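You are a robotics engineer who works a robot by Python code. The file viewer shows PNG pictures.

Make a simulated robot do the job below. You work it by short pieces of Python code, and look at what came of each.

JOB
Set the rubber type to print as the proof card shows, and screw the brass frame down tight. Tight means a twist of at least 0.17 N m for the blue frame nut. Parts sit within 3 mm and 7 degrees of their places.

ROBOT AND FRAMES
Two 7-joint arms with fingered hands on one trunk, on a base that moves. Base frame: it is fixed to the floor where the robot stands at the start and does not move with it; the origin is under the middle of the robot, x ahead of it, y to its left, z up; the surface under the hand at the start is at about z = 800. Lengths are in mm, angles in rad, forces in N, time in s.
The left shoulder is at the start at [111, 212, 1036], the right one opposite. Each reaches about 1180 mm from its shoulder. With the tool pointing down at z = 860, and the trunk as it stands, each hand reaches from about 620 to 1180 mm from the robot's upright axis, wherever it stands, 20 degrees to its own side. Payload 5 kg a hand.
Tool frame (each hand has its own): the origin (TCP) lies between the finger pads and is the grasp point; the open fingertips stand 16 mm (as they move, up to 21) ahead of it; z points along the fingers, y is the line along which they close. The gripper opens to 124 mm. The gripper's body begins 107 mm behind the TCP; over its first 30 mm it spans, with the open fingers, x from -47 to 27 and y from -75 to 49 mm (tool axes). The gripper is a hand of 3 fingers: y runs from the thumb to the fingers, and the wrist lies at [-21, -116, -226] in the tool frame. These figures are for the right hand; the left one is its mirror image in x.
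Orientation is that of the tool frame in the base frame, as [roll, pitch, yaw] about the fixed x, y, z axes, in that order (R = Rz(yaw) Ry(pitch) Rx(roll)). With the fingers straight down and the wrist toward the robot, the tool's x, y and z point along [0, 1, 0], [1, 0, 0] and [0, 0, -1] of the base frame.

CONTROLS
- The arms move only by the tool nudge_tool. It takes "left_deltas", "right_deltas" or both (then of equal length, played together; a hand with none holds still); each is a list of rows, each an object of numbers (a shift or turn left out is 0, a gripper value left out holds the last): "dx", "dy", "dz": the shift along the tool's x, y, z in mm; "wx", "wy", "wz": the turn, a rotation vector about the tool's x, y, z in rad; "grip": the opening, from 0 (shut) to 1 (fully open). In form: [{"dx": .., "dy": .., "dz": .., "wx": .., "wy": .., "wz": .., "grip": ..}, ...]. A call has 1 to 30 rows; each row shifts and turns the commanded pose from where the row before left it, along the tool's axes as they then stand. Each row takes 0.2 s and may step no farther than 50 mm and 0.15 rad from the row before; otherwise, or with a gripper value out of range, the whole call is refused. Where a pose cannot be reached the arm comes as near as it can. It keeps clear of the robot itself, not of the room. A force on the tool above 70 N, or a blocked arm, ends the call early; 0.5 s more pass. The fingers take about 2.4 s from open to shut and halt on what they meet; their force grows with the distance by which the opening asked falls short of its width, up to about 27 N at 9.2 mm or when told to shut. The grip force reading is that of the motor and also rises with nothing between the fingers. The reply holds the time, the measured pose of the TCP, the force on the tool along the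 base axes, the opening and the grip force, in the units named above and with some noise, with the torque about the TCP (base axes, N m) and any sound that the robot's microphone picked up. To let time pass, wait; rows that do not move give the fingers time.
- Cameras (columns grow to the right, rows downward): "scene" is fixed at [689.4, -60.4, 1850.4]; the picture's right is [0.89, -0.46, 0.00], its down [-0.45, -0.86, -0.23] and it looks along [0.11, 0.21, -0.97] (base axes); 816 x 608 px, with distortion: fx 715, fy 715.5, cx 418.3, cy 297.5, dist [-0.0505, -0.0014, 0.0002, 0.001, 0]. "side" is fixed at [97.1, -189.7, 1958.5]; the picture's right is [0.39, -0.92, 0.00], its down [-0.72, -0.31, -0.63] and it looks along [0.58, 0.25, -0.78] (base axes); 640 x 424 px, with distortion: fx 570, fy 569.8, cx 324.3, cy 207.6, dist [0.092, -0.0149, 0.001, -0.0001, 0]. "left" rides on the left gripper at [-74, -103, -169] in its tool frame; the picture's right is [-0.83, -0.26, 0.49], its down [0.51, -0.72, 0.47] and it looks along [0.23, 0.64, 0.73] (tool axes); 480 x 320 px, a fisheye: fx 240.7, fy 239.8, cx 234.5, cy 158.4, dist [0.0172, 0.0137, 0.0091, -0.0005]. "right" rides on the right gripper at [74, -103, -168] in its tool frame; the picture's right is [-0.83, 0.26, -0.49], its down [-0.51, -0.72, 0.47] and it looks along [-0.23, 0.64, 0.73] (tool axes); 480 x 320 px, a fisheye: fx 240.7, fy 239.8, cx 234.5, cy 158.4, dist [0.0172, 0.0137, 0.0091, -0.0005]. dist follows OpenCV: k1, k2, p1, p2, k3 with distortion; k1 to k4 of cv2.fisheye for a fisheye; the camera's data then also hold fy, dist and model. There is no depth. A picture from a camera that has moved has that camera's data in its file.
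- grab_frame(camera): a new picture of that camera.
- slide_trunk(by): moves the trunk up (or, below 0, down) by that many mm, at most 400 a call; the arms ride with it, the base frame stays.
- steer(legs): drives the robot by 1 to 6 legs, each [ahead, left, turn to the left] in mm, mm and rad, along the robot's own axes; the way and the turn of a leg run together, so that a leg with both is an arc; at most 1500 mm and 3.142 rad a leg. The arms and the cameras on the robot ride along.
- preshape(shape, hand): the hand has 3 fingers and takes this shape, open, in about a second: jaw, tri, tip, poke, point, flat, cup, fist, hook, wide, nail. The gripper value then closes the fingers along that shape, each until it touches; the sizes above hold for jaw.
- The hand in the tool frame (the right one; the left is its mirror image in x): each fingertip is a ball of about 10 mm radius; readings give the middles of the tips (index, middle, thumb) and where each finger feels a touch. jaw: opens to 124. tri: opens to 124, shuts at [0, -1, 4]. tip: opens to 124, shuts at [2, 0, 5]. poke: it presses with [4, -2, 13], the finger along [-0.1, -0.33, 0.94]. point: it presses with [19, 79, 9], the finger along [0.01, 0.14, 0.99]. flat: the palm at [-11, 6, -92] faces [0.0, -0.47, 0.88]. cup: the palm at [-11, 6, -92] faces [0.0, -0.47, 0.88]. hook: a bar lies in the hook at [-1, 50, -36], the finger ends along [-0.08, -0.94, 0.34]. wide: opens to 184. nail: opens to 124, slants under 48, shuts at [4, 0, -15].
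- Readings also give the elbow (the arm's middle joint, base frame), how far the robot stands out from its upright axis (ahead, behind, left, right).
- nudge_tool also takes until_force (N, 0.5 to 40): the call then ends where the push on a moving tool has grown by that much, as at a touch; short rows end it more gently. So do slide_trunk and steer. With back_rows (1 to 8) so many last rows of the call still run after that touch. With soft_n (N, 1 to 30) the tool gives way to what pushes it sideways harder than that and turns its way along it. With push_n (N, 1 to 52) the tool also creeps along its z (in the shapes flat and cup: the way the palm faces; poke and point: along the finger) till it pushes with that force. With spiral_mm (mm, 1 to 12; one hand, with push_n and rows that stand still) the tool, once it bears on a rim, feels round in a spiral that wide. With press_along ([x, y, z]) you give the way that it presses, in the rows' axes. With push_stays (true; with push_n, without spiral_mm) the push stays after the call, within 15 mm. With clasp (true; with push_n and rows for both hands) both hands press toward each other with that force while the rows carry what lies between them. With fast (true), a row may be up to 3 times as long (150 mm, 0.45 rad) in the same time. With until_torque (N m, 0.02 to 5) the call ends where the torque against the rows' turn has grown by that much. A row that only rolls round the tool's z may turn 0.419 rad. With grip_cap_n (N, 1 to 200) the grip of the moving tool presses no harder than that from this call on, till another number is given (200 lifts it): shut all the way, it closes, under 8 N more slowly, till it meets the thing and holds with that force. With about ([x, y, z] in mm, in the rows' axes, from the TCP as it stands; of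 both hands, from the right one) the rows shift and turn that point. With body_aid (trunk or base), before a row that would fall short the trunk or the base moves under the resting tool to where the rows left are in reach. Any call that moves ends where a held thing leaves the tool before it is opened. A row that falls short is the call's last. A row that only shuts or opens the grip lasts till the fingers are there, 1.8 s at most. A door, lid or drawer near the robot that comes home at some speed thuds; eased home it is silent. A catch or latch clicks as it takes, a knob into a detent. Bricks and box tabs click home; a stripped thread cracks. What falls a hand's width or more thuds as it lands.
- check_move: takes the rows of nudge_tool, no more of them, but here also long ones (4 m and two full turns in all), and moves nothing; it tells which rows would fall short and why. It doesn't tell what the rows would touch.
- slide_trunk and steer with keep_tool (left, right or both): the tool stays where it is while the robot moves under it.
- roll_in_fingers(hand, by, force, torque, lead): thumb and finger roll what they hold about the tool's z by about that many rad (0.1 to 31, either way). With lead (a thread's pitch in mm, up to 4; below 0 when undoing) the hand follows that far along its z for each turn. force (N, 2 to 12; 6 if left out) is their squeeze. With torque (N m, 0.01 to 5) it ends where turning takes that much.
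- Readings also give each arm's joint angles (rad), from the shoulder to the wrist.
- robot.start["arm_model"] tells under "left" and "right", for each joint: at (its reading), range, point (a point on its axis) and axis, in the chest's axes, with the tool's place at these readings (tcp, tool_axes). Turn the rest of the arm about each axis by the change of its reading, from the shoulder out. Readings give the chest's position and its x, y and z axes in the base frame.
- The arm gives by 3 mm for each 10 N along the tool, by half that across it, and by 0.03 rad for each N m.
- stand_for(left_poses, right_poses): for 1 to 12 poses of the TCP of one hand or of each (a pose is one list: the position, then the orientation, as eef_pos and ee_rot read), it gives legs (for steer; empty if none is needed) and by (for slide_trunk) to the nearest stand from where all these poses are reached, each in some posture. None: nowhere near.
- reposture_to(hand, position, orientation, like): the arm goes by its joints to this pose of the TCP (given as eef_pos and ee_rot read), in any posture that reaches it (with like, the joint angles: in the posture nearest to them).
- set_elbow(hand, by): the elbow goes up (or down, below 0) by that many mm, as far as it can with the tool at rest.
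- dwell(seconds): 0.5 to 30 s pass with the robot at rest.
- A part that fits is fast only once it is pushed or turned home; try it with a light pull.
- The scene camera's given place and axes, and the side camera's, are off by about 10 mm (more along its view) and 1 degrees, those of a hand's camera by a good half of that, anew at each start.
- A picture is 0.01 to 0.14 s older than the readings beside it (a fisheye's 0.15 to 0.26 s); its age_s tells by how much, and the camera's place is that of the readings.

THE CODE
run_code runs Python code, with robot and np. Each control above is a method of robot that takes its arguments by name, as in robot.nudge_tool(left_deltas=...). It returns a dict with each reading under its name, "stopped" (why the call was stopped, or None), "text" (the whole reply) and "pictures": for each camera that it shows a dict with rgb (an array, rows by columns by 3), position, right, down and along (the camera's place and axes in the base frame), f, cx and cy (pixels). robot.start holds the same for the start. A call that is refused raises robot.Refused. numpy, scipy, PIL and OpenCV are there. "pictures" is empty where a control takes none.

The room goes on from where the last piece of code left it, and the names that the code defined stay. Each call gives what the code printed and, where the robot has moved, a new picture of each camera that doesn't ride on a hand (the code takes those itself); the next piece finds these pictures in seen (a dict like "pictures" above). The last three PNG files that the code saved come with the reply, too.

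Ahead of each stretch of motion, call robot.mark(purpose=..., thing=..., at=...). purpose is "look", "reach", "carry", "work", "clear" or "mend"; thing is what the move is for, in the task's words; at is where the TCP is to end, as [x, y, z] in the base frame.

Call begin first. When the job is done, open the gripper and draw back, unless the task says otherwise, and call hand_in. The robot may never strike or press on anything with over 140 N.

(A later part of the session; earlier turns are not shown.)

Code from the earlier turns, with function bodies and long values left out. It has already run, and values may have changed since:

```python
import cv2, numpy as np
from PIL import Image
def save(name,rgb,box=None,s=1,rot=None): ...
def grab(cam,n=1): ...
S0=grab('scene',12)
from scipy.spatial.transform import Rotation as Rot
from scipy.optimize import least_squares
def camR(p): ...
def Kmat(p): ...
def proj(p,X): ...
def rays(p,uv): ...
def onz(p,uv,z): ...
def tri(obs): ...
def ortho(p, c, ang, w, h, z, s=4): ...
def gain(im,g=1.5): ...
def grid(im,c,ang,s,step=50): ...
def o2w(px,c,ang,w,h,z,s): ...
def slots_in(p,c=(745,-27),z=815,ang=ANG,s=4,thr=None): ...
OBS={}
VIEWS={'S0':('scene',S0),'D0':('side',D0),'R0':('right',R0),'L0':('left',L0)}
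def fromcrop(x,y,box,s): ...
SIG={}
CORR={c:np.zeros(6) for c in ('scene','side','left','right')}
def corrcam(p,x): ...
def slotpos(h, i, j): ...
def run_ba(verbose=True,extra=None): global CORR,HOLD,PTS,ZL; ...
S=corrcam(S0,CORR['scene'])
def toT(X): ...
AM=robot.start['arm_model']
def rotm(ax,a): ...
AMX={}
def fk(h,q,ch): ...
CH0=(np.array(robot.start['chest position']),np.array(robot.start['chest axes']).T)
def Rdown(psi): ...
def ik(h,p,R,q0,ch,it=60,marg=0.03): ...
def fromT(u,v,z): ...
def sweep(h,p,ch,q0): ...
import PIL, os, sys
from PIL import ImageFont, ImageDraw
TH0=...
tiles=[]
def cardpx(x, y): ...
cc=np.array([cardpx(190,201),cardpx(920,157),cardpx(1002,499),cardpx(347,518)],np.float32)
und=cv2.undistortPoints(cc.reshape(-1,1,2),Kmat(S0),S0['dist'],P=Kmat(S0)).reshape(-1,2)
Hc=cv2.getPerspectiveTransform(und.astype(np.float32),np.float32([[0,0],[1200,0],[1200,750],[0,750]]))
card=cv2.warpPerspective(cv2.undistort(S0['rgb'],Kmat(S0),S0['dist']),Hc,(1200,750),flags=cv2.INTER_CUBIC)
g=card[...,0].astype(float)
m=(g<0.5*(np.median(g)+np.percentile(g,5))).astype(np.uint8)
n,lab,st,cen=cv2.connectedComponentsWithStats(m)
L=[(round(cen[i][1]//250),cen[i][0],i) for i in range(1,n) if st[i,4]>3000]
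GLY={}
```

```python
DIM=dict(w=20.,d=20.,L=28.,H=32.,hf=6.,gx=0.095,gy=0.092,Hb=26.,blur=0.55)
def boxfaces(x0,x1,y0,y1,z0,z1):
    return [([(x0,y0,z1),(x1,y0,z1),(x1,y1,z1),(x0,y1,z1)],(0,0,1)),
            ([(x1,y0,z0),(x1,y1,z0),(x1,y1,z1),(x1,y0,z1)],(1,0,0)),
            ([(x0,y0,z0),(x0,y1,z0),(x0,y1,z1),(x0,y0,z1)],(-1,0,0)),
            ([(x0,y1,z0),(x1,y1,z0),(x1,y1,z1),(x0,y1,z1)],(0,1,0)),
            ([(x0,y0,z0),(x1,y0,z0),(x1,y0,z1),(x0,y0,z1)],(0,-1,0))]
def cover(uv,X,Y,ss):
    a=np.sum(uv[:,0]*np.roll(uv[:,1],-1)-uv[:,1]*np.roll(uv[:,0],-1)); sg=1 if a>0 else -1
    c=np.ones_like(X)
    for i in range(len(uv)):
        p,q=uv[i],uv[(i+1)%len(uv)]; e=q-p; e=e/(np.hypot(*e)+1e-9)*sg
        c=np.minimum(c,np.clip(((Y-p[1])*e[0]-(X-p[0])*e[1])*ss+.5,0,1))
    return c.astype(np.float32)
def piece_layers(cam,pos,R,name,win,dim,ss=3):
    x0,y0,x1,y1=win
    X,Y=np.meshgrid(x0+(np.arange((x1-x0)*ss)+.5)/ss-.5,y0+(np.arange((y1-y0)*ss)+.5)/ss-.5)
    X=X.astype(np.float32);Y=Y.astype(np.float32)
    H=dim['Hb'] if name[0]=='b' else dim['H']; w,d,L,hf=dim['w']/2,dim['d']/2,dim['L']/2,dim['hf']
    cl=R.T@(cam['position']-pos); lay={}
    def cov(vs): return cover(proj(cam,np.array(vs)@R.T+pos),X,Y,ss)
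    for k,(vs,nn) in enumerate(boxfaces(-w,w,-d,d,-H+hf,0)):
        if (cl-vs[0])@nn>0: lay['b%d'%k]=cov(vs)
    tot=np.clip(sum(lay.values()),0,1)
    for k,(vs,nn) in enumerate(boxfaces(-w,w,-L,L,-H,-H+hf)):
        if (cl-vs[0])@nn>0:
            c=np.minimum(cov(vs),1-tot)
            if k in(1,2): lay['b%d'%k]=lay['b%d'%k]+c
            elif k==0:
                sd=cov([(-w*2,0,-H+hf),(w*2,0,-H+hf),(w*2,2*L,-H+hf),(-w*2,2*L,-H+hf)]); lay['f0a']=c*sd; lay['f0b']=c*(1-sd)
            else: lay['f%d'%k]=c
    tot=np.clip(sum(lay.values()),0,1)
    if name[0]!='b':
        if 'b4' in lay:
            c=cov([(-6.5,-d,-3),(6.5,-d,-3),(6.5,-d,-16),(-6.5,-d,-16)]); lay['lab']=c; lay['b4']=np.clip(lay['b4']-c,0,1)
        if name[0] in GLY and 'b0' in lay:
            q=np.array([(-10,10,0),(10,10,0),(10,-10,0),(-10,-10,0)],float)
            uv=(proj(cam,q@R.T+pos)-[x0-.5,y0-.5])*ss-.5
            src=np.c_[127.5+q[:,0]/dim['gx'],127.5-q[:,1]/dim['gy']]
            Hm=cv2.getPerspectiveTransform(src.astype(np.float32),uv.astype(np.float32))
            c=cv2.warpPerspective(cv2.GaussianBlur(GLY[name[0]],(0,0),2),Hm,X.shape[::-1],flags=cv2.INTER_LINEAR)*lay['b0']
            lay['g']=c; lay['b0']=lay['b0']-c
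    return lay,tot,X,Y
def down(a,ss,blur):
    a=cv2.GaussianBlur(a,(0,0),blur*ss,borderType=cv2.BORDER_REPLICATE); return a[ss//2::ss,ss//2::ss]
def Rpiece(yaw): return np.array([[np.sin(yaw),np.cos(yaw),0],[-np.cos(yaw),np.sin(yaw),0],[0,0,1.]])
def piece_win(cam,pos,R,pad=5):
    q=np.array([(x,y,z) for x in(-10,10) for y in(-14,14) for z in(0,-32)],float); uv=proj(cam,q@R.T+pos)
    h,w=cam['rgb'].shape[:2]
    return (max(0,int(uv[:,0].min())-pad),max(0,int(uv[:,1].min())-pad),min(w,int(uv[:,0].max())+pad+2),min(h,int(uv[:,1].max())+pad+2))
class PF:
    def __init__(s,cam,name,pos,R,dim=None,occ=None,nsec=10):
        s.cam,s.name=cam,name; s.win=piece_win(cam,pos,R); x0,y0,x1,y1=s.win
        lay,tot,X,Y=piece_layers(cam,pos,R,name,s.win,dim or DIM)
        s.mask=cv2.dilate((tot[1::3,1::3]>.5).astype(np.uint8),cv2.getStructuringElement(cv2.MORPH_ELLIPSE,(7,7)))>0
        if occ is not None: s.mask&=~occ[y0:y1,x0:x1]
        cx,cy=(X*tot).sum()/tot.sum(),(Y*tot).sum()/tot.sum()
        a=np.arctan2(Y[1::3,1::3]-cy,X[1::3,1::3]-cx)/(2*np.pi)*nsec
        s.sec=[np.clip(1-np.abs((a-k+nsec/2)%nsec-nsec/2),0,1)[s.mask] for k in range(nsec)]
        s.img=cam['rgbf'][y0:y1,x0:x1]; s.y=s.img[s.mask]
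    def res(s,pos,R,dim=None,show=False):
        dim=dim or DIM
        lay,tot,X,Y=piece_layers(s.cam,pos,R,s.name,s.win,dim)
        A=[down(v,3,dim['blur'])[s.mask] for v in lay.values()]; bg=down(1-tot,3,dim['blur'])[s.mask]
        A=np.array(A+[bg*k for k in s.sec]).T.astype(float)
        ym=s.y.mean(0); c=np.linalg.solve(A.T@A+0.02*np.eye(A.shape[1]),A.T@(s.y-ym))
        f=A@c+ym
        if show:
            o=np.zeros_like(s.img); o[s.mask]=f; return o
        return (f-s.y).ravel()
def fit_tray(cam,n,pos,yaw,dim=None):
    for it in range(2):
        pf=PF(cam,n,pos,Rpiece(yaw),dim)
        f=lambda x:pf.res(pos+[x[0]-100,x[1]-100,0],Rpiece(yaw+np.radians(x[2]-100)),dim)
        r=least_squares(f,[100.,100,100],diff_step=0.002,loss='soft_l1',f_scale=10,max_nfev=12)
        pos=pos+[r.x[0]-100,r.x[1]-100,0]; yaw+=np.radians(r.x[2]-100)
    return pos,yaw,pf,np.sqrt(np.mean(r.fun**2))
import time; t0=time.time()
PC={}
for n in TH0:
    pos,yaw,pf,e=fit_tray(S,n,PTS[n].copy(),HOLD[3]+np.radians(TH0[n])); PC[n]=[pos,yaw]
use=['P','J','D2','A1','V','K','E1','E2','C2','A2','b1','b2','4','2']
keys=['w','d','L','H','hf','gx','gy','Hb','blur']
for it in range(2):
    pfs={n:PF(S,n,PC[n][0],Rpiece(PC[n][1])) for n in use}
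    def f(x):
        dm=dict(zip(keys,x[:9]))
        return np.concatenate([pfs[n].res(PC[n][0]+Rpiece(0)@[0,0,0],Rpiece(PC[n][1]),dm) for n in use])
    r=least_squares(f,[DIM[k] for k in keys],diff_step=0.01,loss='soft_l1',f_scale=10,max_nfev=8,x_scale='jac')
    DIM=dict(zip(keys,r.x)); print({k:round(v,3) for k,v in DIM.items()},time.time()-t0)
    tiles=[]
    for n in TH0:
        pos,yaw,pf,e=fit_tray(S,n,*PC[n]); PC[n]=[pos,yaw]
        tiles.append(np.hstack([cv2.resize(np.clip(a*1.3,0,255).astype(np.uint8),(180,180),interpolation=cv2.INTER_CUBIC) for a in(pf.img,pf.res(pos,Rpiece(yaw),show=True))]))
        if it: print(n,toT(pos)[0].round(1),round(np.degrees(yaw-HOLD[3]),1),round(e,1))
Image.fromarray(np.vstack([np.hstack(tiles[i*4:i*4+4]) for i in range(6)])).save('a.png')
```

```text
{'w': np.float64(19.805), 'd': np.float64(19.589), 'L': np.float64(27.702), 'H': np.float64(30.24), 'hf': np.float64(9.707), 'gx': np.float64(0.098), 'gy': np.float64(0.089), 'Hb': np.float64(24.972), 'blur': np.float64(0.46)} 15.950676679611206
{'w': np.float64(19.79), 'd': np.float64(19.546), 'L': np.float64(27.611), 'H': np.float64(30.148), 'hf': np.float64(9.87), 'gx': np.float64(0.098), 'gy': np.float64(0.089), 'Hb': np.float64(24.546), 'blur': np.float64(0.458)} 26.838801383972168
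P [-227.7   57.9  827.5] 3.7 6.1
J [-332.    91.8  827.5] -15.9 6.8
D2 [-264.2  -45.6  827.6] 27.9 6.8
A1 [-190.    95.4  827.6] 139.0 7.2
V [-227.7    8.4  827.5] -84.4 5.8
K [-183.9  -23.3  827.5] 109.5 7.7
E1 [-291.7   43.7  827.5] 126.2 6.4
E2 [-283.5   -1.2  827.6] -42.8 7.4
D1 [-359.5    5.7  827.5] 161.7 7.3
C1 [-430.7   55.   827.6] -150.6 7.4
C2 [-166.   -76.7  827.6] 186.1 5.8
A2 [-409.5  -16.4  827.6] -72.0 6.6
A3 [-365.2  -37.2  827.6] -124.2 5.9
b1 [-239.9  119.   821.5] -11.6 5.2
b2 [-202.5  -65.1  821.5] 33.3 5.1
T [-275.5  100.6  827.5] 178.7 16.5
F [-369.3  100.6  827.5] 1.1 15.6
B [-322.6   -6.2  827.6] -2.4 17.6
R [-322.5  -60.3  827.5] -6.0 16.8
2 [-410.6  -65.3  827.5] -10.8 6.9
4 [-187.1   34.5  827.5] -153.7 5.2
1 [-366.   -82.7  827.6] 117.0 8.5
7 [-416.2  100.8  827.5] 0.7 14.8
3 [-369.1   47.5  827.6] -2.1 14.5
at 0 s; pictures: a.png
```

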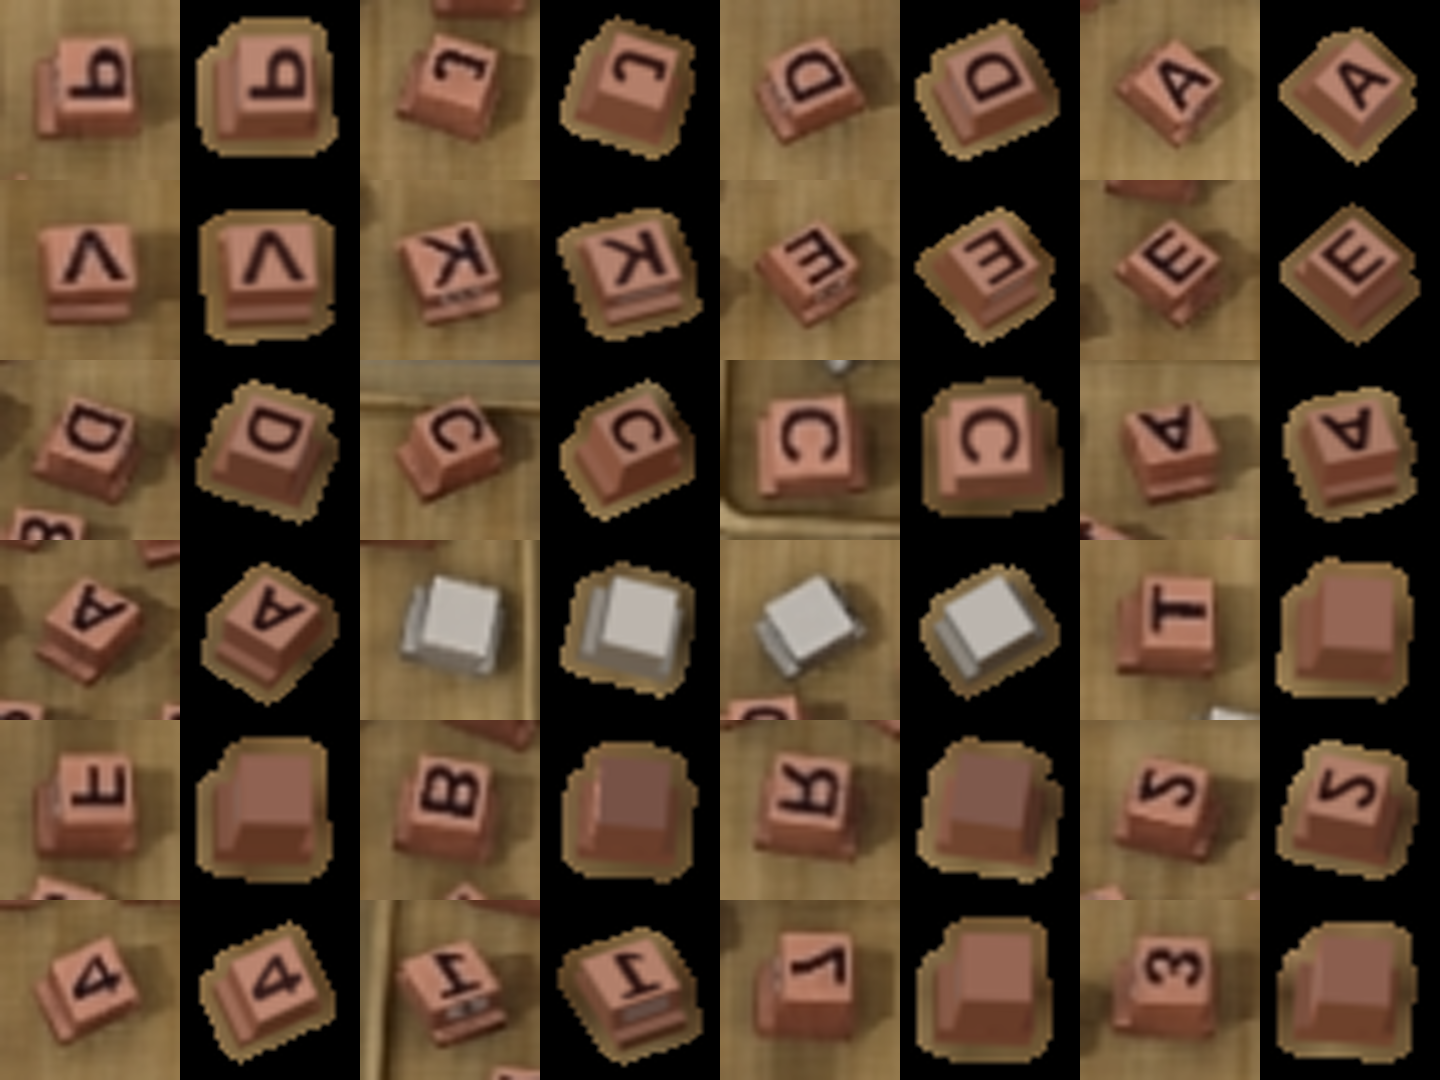

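```python
DIM.update(w=19.8,d=19.7,L=27.7,H=30.,hf=10.,Hb=24.3)
def Rof(rpy): return Rot.from_euler('xyz',rpy).as_matrix()
CMD={h:[np.array(robot.start[h+'_eef_pos'],float),Rof(robot.start[h+'_ee_rot'])] for h in('left','right')}
LAST=robot.start
def psi_of(R): return np.arctan2(R[1,1],R[0,1])
def rows_for(h,poses,grips=None):
    p,R=CMD[h]; rows=[]
    for k,(q,Q) in enumerate(poses):
        d=R.T@(q-p); w=Rot.from_matrix(R.T@Q).as_rotvec()
        row=dict(dx=d[0],dy=d[1],dz=d[2],wx=w[0],wy=w[1],wz=w[2]); row={a:float(b) for a,b in row.items()}
        if grips is not None and grips[k] is not None: row['grip']=float(grips[k])
        rows.append(row); p,R=q,Q
    return rows
def brief(r,h):
    return '%s t=%.1f pos %s rot %s F %s T %s gap %.1f gf %.1f stop %s'%(h,r['t'],np.round(r[h+'_eef_pos'],1),np.round(r[h+'_ee_rot'],3),r[h+'_contact_force'],r[h+'_torque'],r[h+'_finger_gap'],r[h+'_finger_force'],r['stopped'])
def run(h,poses,grips=None,quiet=False,**kw):
    global LAST
    for i in range(0,len(poses),30):
        ps=poses[i:i+30]
        r=robot.nudge_tool(**{h+'_deltas':rows_for(h,ps,None if grips is None else grips[i:i+30])},**kw); LAST=r
        if r['stopped'] or any(k in kw for k in('push_n','soft_n')):
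            CMD[h]=[np.array(r[h+'_eef_pos'],float),Rof(r[h+'_ee_rot'])]
        else: CMD[h]=[ps[-1][0].copy(),ps[-1][1].copy()]
        if not quiet: print(brief(r,h),'err',(np.array(r[h+'_eef_pos'])-ps[-1][0]).round(1))
        if r['stopped']: break
    return r
def path(way,vmax=42.,wmax=0.14,rnd=25.,ease=True):
    # way: list of (pos,psi); corners rounded; returns poses (without the first)
    W=np.array([np.r_[p,a] for p,a in way]); sc=np.array([1,1,1,vmax/wmax]); Wn=W*sc
    pts=[Wn[0]]
    for i in range(1,len(W)-1):
        a,b,c=Wn[i-1],Wn[i],Wn[i+1]; la,lc=np.linalg.norm(b-a),np.linalg.norm(c-b)
        if min(la,lc)<1e-6: pts.append(b); continue
        r=min(rnd,la/2,lc/2); s,e=b+(a-b)/la*r,b+(c-b)/lc*r
        for t in np.linspace(0,1,9): pts.append((1-t)**2*s+2*t*(1-t)*b+t*t*e)
    pts.append(Wn[-1]); pts=np.array(pts)
    dense=[pts[0]]
    for a,b in zip(pts[:-1],pts[1:]):
        k=max(1,int(np.linalg.norm(b-a)/1.)); dense+=[a+(b-a)*t for t in np.arange(1,k+1)/k]
    dense=np.array(dense); dd=np.diff(dense,axis=0)
    ds=np.maximum(np.linalg.norm(dd[:,:3],axis=1),np.abs(dd[:,3])); s=np.r_[0,np.cumsum(ds)]; tot=s[-1]
    if tot<1e-6: return [(W[-1,:3],Rdown(W[-1,3]))]
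    for n in range(1,200):
        w=np.array([min(1,(0.4,0.75,1)[min(k,2)],(0.3,0.65,1)[min(n-1-k,2)]) if ease else 1 for k in range(n)])
        if w.sum()*vmax>=tot: break
    ss=np.cumsum(w)/w.sum()*tot
    Q=np.array([np.interp(ss,s,dense[:,k]) for k in range(4)]).T/sc
    return [(q[:3],Rdown(q[3])) for q in Q]
PSI={'left':psi_of(CMD['left'][1]),'right':psi_of(CMD['right'][1])}
def go(h,way,grip=None,gfrom=0,vmax=42.,wmax=0.14,rnd=25.,ease=True,**kw):
    ps=path([(CMD[h][0],PSI[h])]+[(np.array(p,float),a) for p,a in way],vmax,wmax,rnd,ease)
    g=None if grip is None else [grip if k>=gfrom else None for k in range(len(ps))]
    r=run(h,ps,g,**kw)
    a=psi_of(CMD[h][1]); PSI[h]=a+2*np.pi*round((way[-1][1]-a)/(2*np.pi))
    return r
robot.mark(purpose='reach',thing='rubber type P',at=[float(x) for x in PC['P'][0]])
r=robot.preshape(shape='tip',hand='left'); print(r['text'])
p1=fromT(-240,-60,935)
r=go('left',[(p1,np.radians(-15))],grip=34/124)
print(r['text'])
L1=grab('left',6); S1=grab('scene',6); D1_=grab('side',6)
save('a.png',gain(L1['rgb'],1.6),None,3)
```

```text
t: 0.9
left_eef_pos: [547.1, 386.6, 1072.1]
left_ee_rot: [3.139, 0.0, 1.57]
left_contact_force: [1.1, -0.3, 0.4]
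left_torque: [0.0, -0.01, -0.01]
left_finger_gap: 119.0
left_finger_force: 0.1
left_shape: tip
left_fingertips: [[-0.4, 67.1, 4.0], [12.6, -4.3, -51.2], [-0.7, -71.9, 1.4]]
left_joint angles: [1.688, 1.288, -0.185, 2.26, 1.485, -1.887, 0.754]
left_elbow: [247.7, 670.8, 990.0]
right_eef_pos: [628.8, -190.8, 1093.7]
right_ee_rot: [3.141, 0.0, 1.57]
right_contact_force: [0.0, -0.7, -0.2]
right_torque: [0.01, 0.01, 0.03]
right_finger_gap: 123.8
right_finger_force: 0.2
right_shape: jaw
right_fingertips: [[8.4, 70.4, 4.1], [-16.4, 72.1, 5.6], [0.4, -71.7, 2.2]]
right_joint angles: [2.196, 0.846, -0.764, 2.176, -1.819, 2.009, -2.053]
right_elbow: [446.1, -555.6, 1041.9]
trunk travel left (down, up): [-225.0, 338.0]
robot x, y, heading: [-0.4, 0.5, 0.002]
stands out: [724.0, 302.0, 762.0, 646.0]
chest position: [94.9, -0.4, 1048.6]
chest axes: [[0.7808, 0.0, -0.6248], [0.0, 1.0, 0.0], [0.6248, 0.0, 0.7808]]
left t=3.7 pos [825.6 195.1 936.9] rot [-3.133  0.003  1.315] F [0.3, -0.3, -0.4] T [0.01, -0.01, -0.02] gap 33.1 gf 0.1 stop None err [ 0.3 -0.3  1.9]
t: 3.7
left_eef_pos: [825.6, 195.1, 936.9]
left_ee_rot: [-3.133, 0.003, 1.315]
left_contact_force: [0.3, -0.3, -0.4]
left_torque: [0.01, -0.01, -0.02]
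left_finger_gap: 33.1
left_finger_force: 0.1
left_shape: tip
left_fingertips: [[-2.0, 27.0, 6.1], [13.5, -4.4, -56.9], [-0.4, -27.7, 3.7]]
left_joint angles: [1.885, 0.754, -0.787, 1.813, 1.044, -1.604, 0.539]
left_elbow: [461.6, 519.3, 930.6]
right_eef_pos: [628.7, -190.7, 1093.7]
right_ee_rot: [3.141, 0.0, 1.57]
right_contact_force: [0.2, 0.1, 0.5]
right_torque: [0.04, -0.02, 0.0]
right_finger_gap: 123.8
right_finger_force: 0.0
right_shape: jaw
right_fingertips: [[8.4, 70.4, 4.1], [-16.4, 72.1, 5.6], [0.4, -71.7, 2.2]]
right_joint angles: [2.194, 0.848, -0.764, 2.176, -1.82, 2.007, -2.053]
right_elbow: [448.1, -554.8, 1045.7]
left joints allow a turn about the tool's z of: [3.142, -2.793]
trunk travel left (down, up): [-225.0, 338.0]
robot x, y, heading: [-0.4, 0.5, 0.002]
stands out: [884.0, 302.0, 617.0, 646.0]
chest position: [93.4, 0.6, 1049.6]
chest axes: [[0.7814, 0.0, -0.6241], [0.0, 1.0, -0.0001], [0.6241, 0.0001, 0.7814]]
at 4 s; pictures: scene, side, a.png
```

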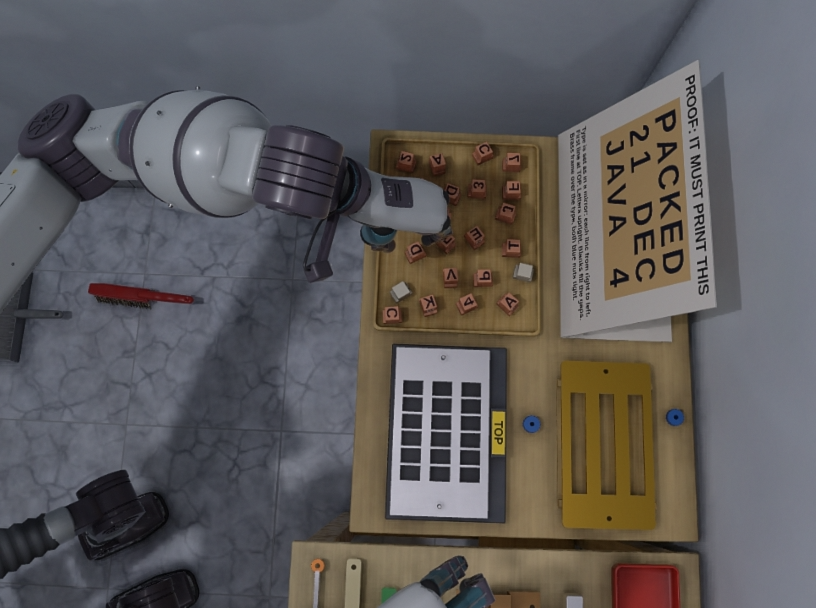

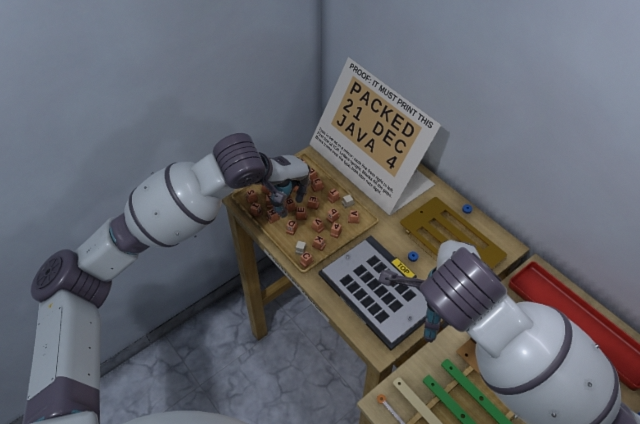

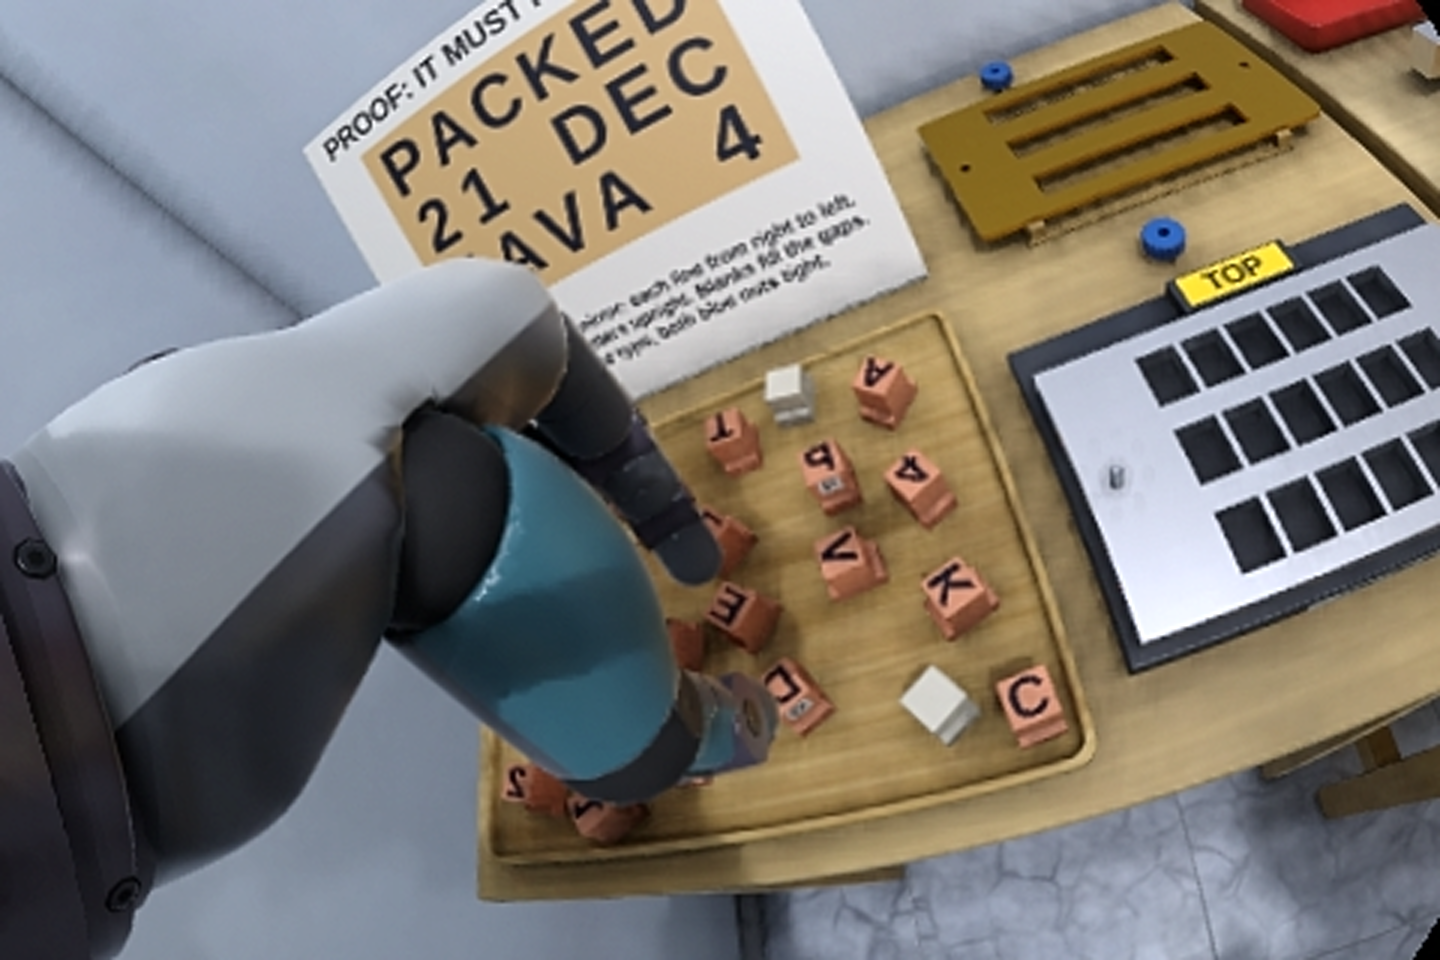

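```python
SLOT=dict(w=21.,l=29.)
def handmask_left():
    m=np.zeros((320,480),np.uint8)
    poly=np.array([(0,440),(130,345),(300,305),(430,250),(520,250),(575,310),(650,410),(730,540),(725,590),(690,600),(690,660),(760,665),(790,710),(775,775),(700,795),(620,815),(540,790),(400,660),(300,820),(160,900),(130,960),(0,960)])/3
    cv2.fillPoly(m,[poly.round().astype(np.int32)],1); return m>0
HM={'left':handmask_left()}
def sil(cam,pos,R,name):
    H=DIM['Hb'] if name[0]=='b' else DIM['H']
    q=np.array([(x,y,0) for x in(-10,10) for y in(-10,10)]+[(x,y,z) for x in(-10,10) for y in(-14,14) for z in(-H,-H+10)],float)
    uv=proj(cam,q@R.T+pos); m=np.zeros(cam['rgb'].shape[:2],np.uint8)
    if np.abs(uv).max()<3000: cv2.fillConvexPoly(m,cv2.convexHull((uv*16).astype(np.int32)),1,shift=4)
    return m>0
def camof(v): return corrcam(VIEWS[v][1],CORR[VIEWS[v][0]])
def shifted(cam,dx,dy):
    q=dict(cam); q['cx']=cam['cx']+dx; q['cy']=cam['cy']+dy; return q
def obs_pieces(v,names,present,hm=None,sig=0.15,shift0=(0,0),minvis=0.85):
    cam=camof(v); out={}
    c0=shifted(cam,*shift0)
    sils={n:sil(c0,PC[n][0],Rpiece(PC[n][1]),n) for n in present}
    for n in names:
        pos,R=PC[n][0],Rpiece(PC[n][1]); uv=proj(c0,pos)[0]; h,w=cam['rgb'].shape[:2]
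        if not(15<uv[0]<w-15 and 15<uv[1]<h-20): continue
        occ=np.zeros((h,w),bool) if hm is None else hm.copy()
        for m in present:
            if m!=n:
                s_=cv2.dilate(sils[m].astype(np.uint8),np.ones((3,3),np.uint8))>0
                if np.linalg.norm(PC[m][0]-cam['position'])>np.linalg.norm(pos-cam['position']): s_&=~sils[n]
                occ|=s_
        if (sils[n]&~occ).sum()<minvis*sils[n].sum(): continue
        d=np.array(shift0,float)
        for it in range(2):
            pf=PF(shifted(cam,*d),n,pos,R,occ=occ)
            def f(x): pf.cam=shifted(cam,x[0]-100,x[1]-100); return pf.res(pos,R)
            r=least_squares(f,d+100,diff_step=0.002,loss='soft_l1',f_scale=10,max_nfev=10); d=r.x-100
        out[n]=(d,np.sqrt(np.mean(r.fun**2)))
        OBS[v,n]=proj(cam,pos)[0]+d; SIG[v,n]=sig
    return out
def slot_quad(i,j,sw=None,sl=None,dz=0):
    sw=sw or SLOT['w']; sl=sl or SLOT['l']
    return slotpos(HOLD,i,j)+np.array([(-sw/2,-sl/2,dz),(sw/2,-sl/2,dz),(sw/2,sl/2,dz),(-sw/2,sl/2,dz)])@Rpiece(HOLD[3]).T
def obs_slots(v,slots=None,hm=None,sig=0.12,shift0=(0,0),size=False):
    cam=camof(v); out={}; h,w=cam['rgb'].shape[:2]; g=cam['rgbf'].mean(2)
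    for (i,j) in (slots if slots is not None else [(i,j) for i in range(3) for j in range(6)]):
        d=np.array(shift0,float); ok=True; sz=np.array([SLOT['w'],SLOT['l']])
        for it in range(2):
            uv=proj(cam,slot_quad(i,j,24.5,37))+d
            x0,y0=np.floor(uv.min(0)).astype(int)-2; x1,y1=np.ceil(uv.max(0)).astype(int)+3
            if x0<0 or y0<0 or x1>w or y1>h: ok=False; break
            X,Y=np.meshgrid(x0+(np.arange((x1-x0)*3)+.5)/3-.5,y0+(np.arange((y1-y0)*3)+.5)/3-.5)
            m=cover(uv,X,Y,3)[1::3,1::3]>.5; m0=m.sum()
            if hm is not None: m&=~hm[y0:y1,x0:x1]
            if m.sum()<0.9*m0: ok=False; break
            y=g[y0:y1,x0:x1][m]
            def f(x):
                a,b=(x[2],x[3]) if size else sz
                c=sum(cover(proj(cam,slot_quad(i,jj,a,b))+x[:2]-100,X,Y,3) for jj in(j-1,j,j+1) if 0<=jj<6)
                c=down(c,3,DIM['blur'])[m]; A=np.c_[c,1-c]; return A@np.linalg.lstsq(A,y,rcond=None)[0]-y
            r=least_squares(f,np.r_[d+100,sz] if size else d+100,diff_step=0.002 if not size else [.002,.002,.01,.01],loss='soft_l1',f_scale=10,max_nfev=10); d=r.x[:2]-100
        if not ok: continue
        out[i,j]=(d,np.sqrt(np.mean(r.fun**2)))+((r.x[2:],) if size else ())
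        OBS[v,f's{i}{j}']=proj(cam,slotpos(HOLD,i,j))[0]+d; SIG[v,f's{i}{j}']=sig
    return out
VIEWS['L1']=('left',L1)
def overlay(v,names,s=3,g=1.5,box=None):
    cam=camof(v) if isinstance(v,str) else v; im=cv2.resize(gain(cam['rgb'],g),None,fx=s,fy=s,interpolation=cv2.INTER_CUBIC)
    def pl(X,c): cv2.polylines(im,[(((proj(cam,X)+.5)*s-.5)*16).astype(np.int32)],True,c,1,cv2.LINE_AA,4)
    for n in names: pl(PC[n][0]+np.array([(-10,-10,0),(10,-10,0),(10,10,0),(-10,10,0)])@Rpiece(PC[n][1]).T,(0,255,0))
    for i in range(3):
        for j in range(6): pl(slot_quad(i,j),(255,0,0))
    if box is not None: im=im[box[1]*s:box[3]*s,box[0]*s:box[2]*s]
    return im
Image.fromarray(overlay('L1',list(PC))).save('a.png')
o=obs_slots('S0',size=True); print(np.mean([v[2] for v in o.values()],0))
o=obs_slots('L1',size=True); print({k:(v[0].round(2),v[2].round(2)) for k,v in o.items()})
```

```text
[20.602 28.565]
{(0, 0): (array([0.65, 0.51]), array([20.62, 28.85])), (0, 1): (array([0.67, 0.45]), array([20.56, 28.76])), (0, 2): (array([0.62, 0.42]), array([20.62, 28.74])), (0, 3): (array([0.59, 0.4 ]), array([20.5 , 28.69])), (0, 4): (array([0.53, 0.37]), array([20.62, 28.69])), (0, 5): (array([0.51, 0.39]), array([20.58, 28.58])), (1, 0): (array([0.75, 0.48]), array([20.64, 28.69])), (1, 1): (array([0.71, 0.51]), array([20.67, 28.6 ])), (1, 2): (array([0.66, 0.46]), array([20.59, 28.71])), (1, 3): (array([0.6, 0.5]), array([20.71, 28.78])), (2, 0): (array([0.77, 0.49]), array([20.69, 28.67])), (2, 1): (array([0.72, 0.5 ]), array([20.65, 28.79])), (2, 2): (array([0.65, 0.48]), array([20.63, 28.7 ]))}
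at 4 s; pictures: a.png
```

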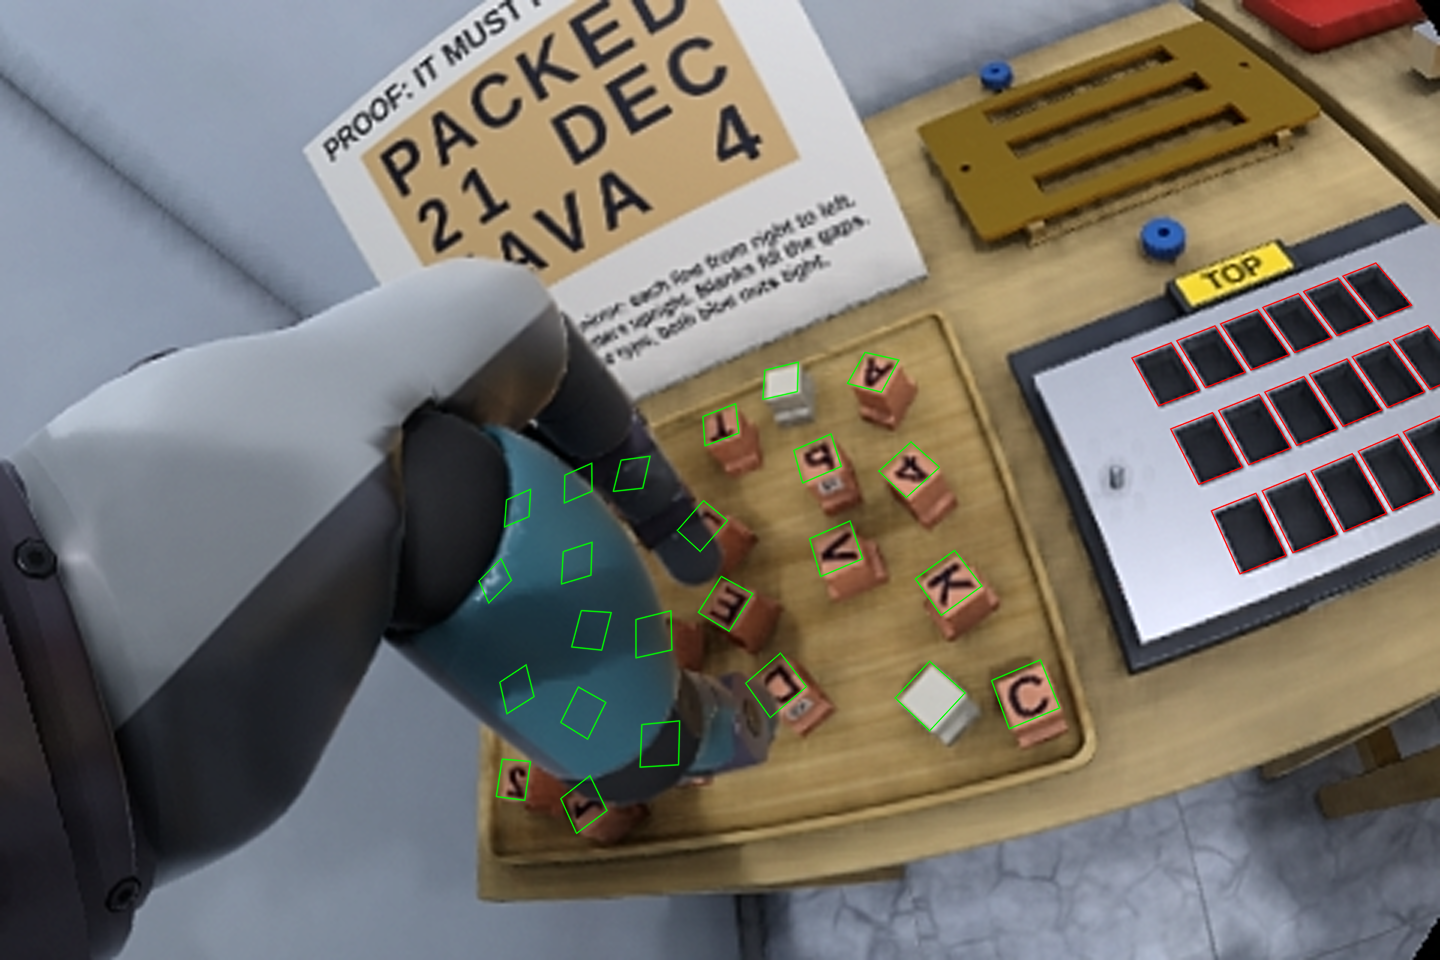

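```python
SLOT.update(w=20.65,l=28.7)
NEED=['P','J','D2','A1','V','K','E1','E2','D1','C1','C2','A2','A3','b1','b2','2','4','1']
PRESENT=list(PC)
for k in list(OBS):
    if k[1] in PC: del OBS[k]
letters=[n for n in NEED if n[0]!='b']
for n in PC:
    if n not in NEED: PTS.pop(n,None)
for v in('S0','D0','R0','L0','L1'):
    o=obs_pieces(v,NEED,PRESENT,hm=HM['left'] if v=='L1' else None,minvis=0.7,sig=0.1 if v in('S0','L1') else 0.2); print(v,{k:x[0].round(1).tolist() for k,x in o.items()})
    sl=[(i,j) for i in range(3) for j in range(6) if v!='D0' or (v,f's{i}{j}') in OBS]
    o=obs_slots(v,sl,sig=0.08)
def dark_spot(v,X,rad=3.5):
    cam=camof(v); uv=proj(cam,X)[0]; 
    for it in range(3):
        a,b=np.meshgrid(np.arange(-8,8.1,.25),np.arange(-8,8.1,.25))
        g=cv2.remap(cam['rgbf'].mean(2),(uv[0]+a).astype(np.float32),(uv[1]+b).astype(np.float32),cv2.INTER_CUBIC)
        r=np.hypot(a,b); bg=np.median(g[(r>rad)&(r<rad+1)]); w=np.clip(bg-g-0.25*(bg-g[r<rad].min()),0,None)*(r<rad)
        uv=uv+[(a*w).sum()/w.sum(),(b*w).sum()/w.sum()]
    return uv
for v in('S0','L1'):
    for n in('hL','hR','n1','n2'):
        uv=dark_spot(v,PTS[n],3.0 if not(v=='L1' and n=='n2') else 2.5); print(v,n,(uv-proj(camof(v),PTS[n])[0]).round(2)); OBS[v,n]=uv; SIG[v,n]=0.2
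def sync():
    global S
    S=camof('S0')
    for n in PC:
        if n in PTS and n in PRESENT: PC[n][0]=PTS[n].copy()
        elif n in PRESENT: PC[n][0]=onz(S,UVS[n],ZL)[0]
        if n in PRESENT: PC[n][1]=YT[n]+HOLD[3]
UVS={n:proj(S,PC[n][0])[0] for n in PC}; YT={n:PC[n][1]-HOLD[3] for n in PC}
run_ba(); sync()
print(PC['P'])
```

```text
S0 {'P': [0.0, 0.0], 'J': [-0.0, -0.0], 'D2': [-0.0, 0.0], 'A1': [0.0, -0.0], 'V': [-0.0, 0.0], 'K': [0.0, 0.0], 'E1': [0.0, 0.0], 'E2': [0.0, 0.0], 'D1': [0.0, 0.0], 'C1': [-0.0, 0.0], 'C2': [0.0, 0.0], 'A2': [0.0, 0.0], 'A3': [0.0, 0.0], 'b1': [-0.0, 0.0], 'b2': [0.0, 0.0], '2': [0.0, 0.0], '4': [-0.0, 0.0], '1': [0.0, 0.0]}
D0 {'P': [0.1, 0.1], 'J': [0.1, 0.1], 'D2': [0.0, 0.1], 'A1': [0.1, 0.1], 'V': [0.1, 0.1], 'K': [0.0, 0.2], 'E1': [0.1, 0.1], 'E2': [0.0, 0.1], 'D1': [0.1, 0.1], 'C1': [0.2, 0.1], 'C2': [0.1, 0.2], 'A2': [0.1, 0.1], 'A3': [0.1, 0.1], 'b1': [0.1, 0.1], 'b2': [0.1, 0.2], '2': [0.1, 0.1], '4': [0.0, 0.1], '1': [-0.0, 0.1]}
R0 {'P': [0.0, 0.2], 'J': [0.0, 0.1], 'D2': [0.1, 0.1], 'A1': [0.0, 0.1], 'V': [0.1, 0.1], 'K': [-0.0, 0.2], 'E1': [0.0, 0.2], 'E2': [0.0, 0.2], 'C1': [0.1, 0.1], 'C2': [0.0, 0.3], 'A2': [-0.0, 0.2], 'A3': [0.0, 0.3], 'b1': [0.0, 0.1], 'b2': [0.0, 0.2], '2': [0.0, 0.1], '4': [0.0, 0.2], '1': [0.1, 0.2]}
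L0 {'P': [-0.0, 0.3], 'J': [0.2, 0.1], 'D2': [0.2, 0.2], 'A1': [0.0, 0.2], 'V': [0.1, 0.2], 'K': [0.1, 0.1], 'E1': [0.2, 0.0], 'E2': [0.1, 0.1], 'D1': [0.3, 0.4], 'C1': [0.1, 0.2], 'C2': [0.1, 0.3], 'A2': [0.3, 0.2], 'A3': [0.3, 0.2], 'b1': [0.1, 0.1], 'b2': [0.1, 0.2], '2': [0.4, 0.2], '4': [0.0, 0.2], '1': [0.3, 0.3]}
L1 {'P': [0.7, 0.8], 'D2': [1.2, 0.9], 'A1': [0.7, 0.8], 'V': [0.9, 0.8], 'K': [0.9, 1.0], 'E2': [1.0, 0.9], 'C2': [1.1, 0.9], 'b1': [0.7, 0.6], 'b2': [1.0, 0.9], '4': [0.8, 0.9]}
S0 hL [-0.03 -0.14]
S0 hR [ 0.   -0.03]
S0 n1 [ 0.12 -0.15]
S0 n2 [0.16 0.02]
L1 hL [0.15 0.1 ]
L1 hR [ 0.16 -0.1 ]
L1 n1 [0.43 0.31]
L1 n2 [ 0.15 -0.02]
cost 24.46742444697038 419
scene [ 7.689 -2.96   5.815] [-0.465  0.897 -2.279]
side [-0.885 -0.833  5.728] [-0.405  0.406 -0.058]
left [-7.255  3.11  14.597] [0.41  0.681 0.218]
right [ 2.077  0.721 -3.742] [ 0.13  -0.124 -0.285]
holder [769.162 -43.872 813.517  -0.482  23.999  41.997 824.522] -27.60815930494618 sd [2.816 2.913 4.873 0.004 0.009 0.018 4.898]
{'b1': [985.7, 113.5, 818.8], 'b2': [805.3, 165.9, 818.7], 'hL': [1025.3, -71.9, 809.6], 'hR': [929.3, -256.4, 809.6], 'n1': [892.4, -92.2, 805.3], 'n2': [1087.7, -175.8, 805.3], 'tFL': [877.8, 432.1, 790.4], 'top': [841.4, -81.9, 814.6]}
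[array([926.053, 131.218, 824.531]), np.float64(-0.417125493701175)]
at 4 s; pictures: none, as the robot has not moved
```

```python
def tool_pose(r,h): return np.array(r[h+'_eef_pos'],float),Rof(r[h+'_ee_rot'])
def tips_world(r,h):
    p,R=tool_pose(r,h); return np.array(r[h+'_fingertips'])@R.T+p
def ball_outline(cam,X,rad=10):
    v=X-cam['position']; d=np.linalg.norm(v); v/=d; a=np.cross(v,[0,0,1.]); a/=np.linalg.norm(a); b=np.cross(v,a)
    t=np.linspace(0,2*np.pi,40); return proj(cam,X+rad*(np.cos(t)[:,None]*a+np.sin(t)[:,None]*b))
def tipview(cam,X,half=30,s=8,g=2.0):
    uv=proj(cam,X)[0]; x0,y0=int(uv[0])-half,int(uv[1])-half
    im=cv2.copyMakeBorder(gain(cam['rgb'],g),100,100,100,100,cv2.BORDER_CONSTANT)[y0+100:y0+100+2*half,x0+100:x0+100+2*half]
    im=cv2.resize(im,None,fx=s,fy=s,interpolation=cv2.INTER_CUBIC)
    cv2.polylines(im,[(((ball_outline(cam,X)-[x0,y0]+.5)*s-.5)*16).astype(np.int32)],True,(255,0,0),1,cv2.LINE_AA,4)
    return im
RD1=LAST
T1=tips_world(RD1,'left'); T0=tips_world(robot.start,'left'); T0r=tips_world(robot.start,'right')
cS1=corrcam(S1,CORR['scene']); cD1=corrcam(D1_,CORR['side'])
t=[tipview(camof('L1'),T1[0],23),tipview(camof('L0'),T0[0],23),tipview(camof('L0'),T0[2],23),tipview(camof('R0'),T0r[0],23),
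   tipview(cS1,T1[0],23),tipview(cD1,T1[0],23),tipview(cD1,T1[2],23),tipview(camof('R0'),T0r[2],23),
   tipview(S,T0[0],23),tipview(S,T0[2],23),tipview(camof('D0'),T0[2],23),tipview(camof('D0'),T0[0],23),
   tipview(S,T0r[0],23),tipview(camof('D0'),T0r[2],23),tipview(cS1,T1[2],23),tipview(camof('L0'),T0[1],23)]
Image.fromarray(np.vstack([np.hstack(t[i*4:i*4+4]) for i in range(4)])).save('a.png')
```

```text
at 4 s; pictures: a.png
```

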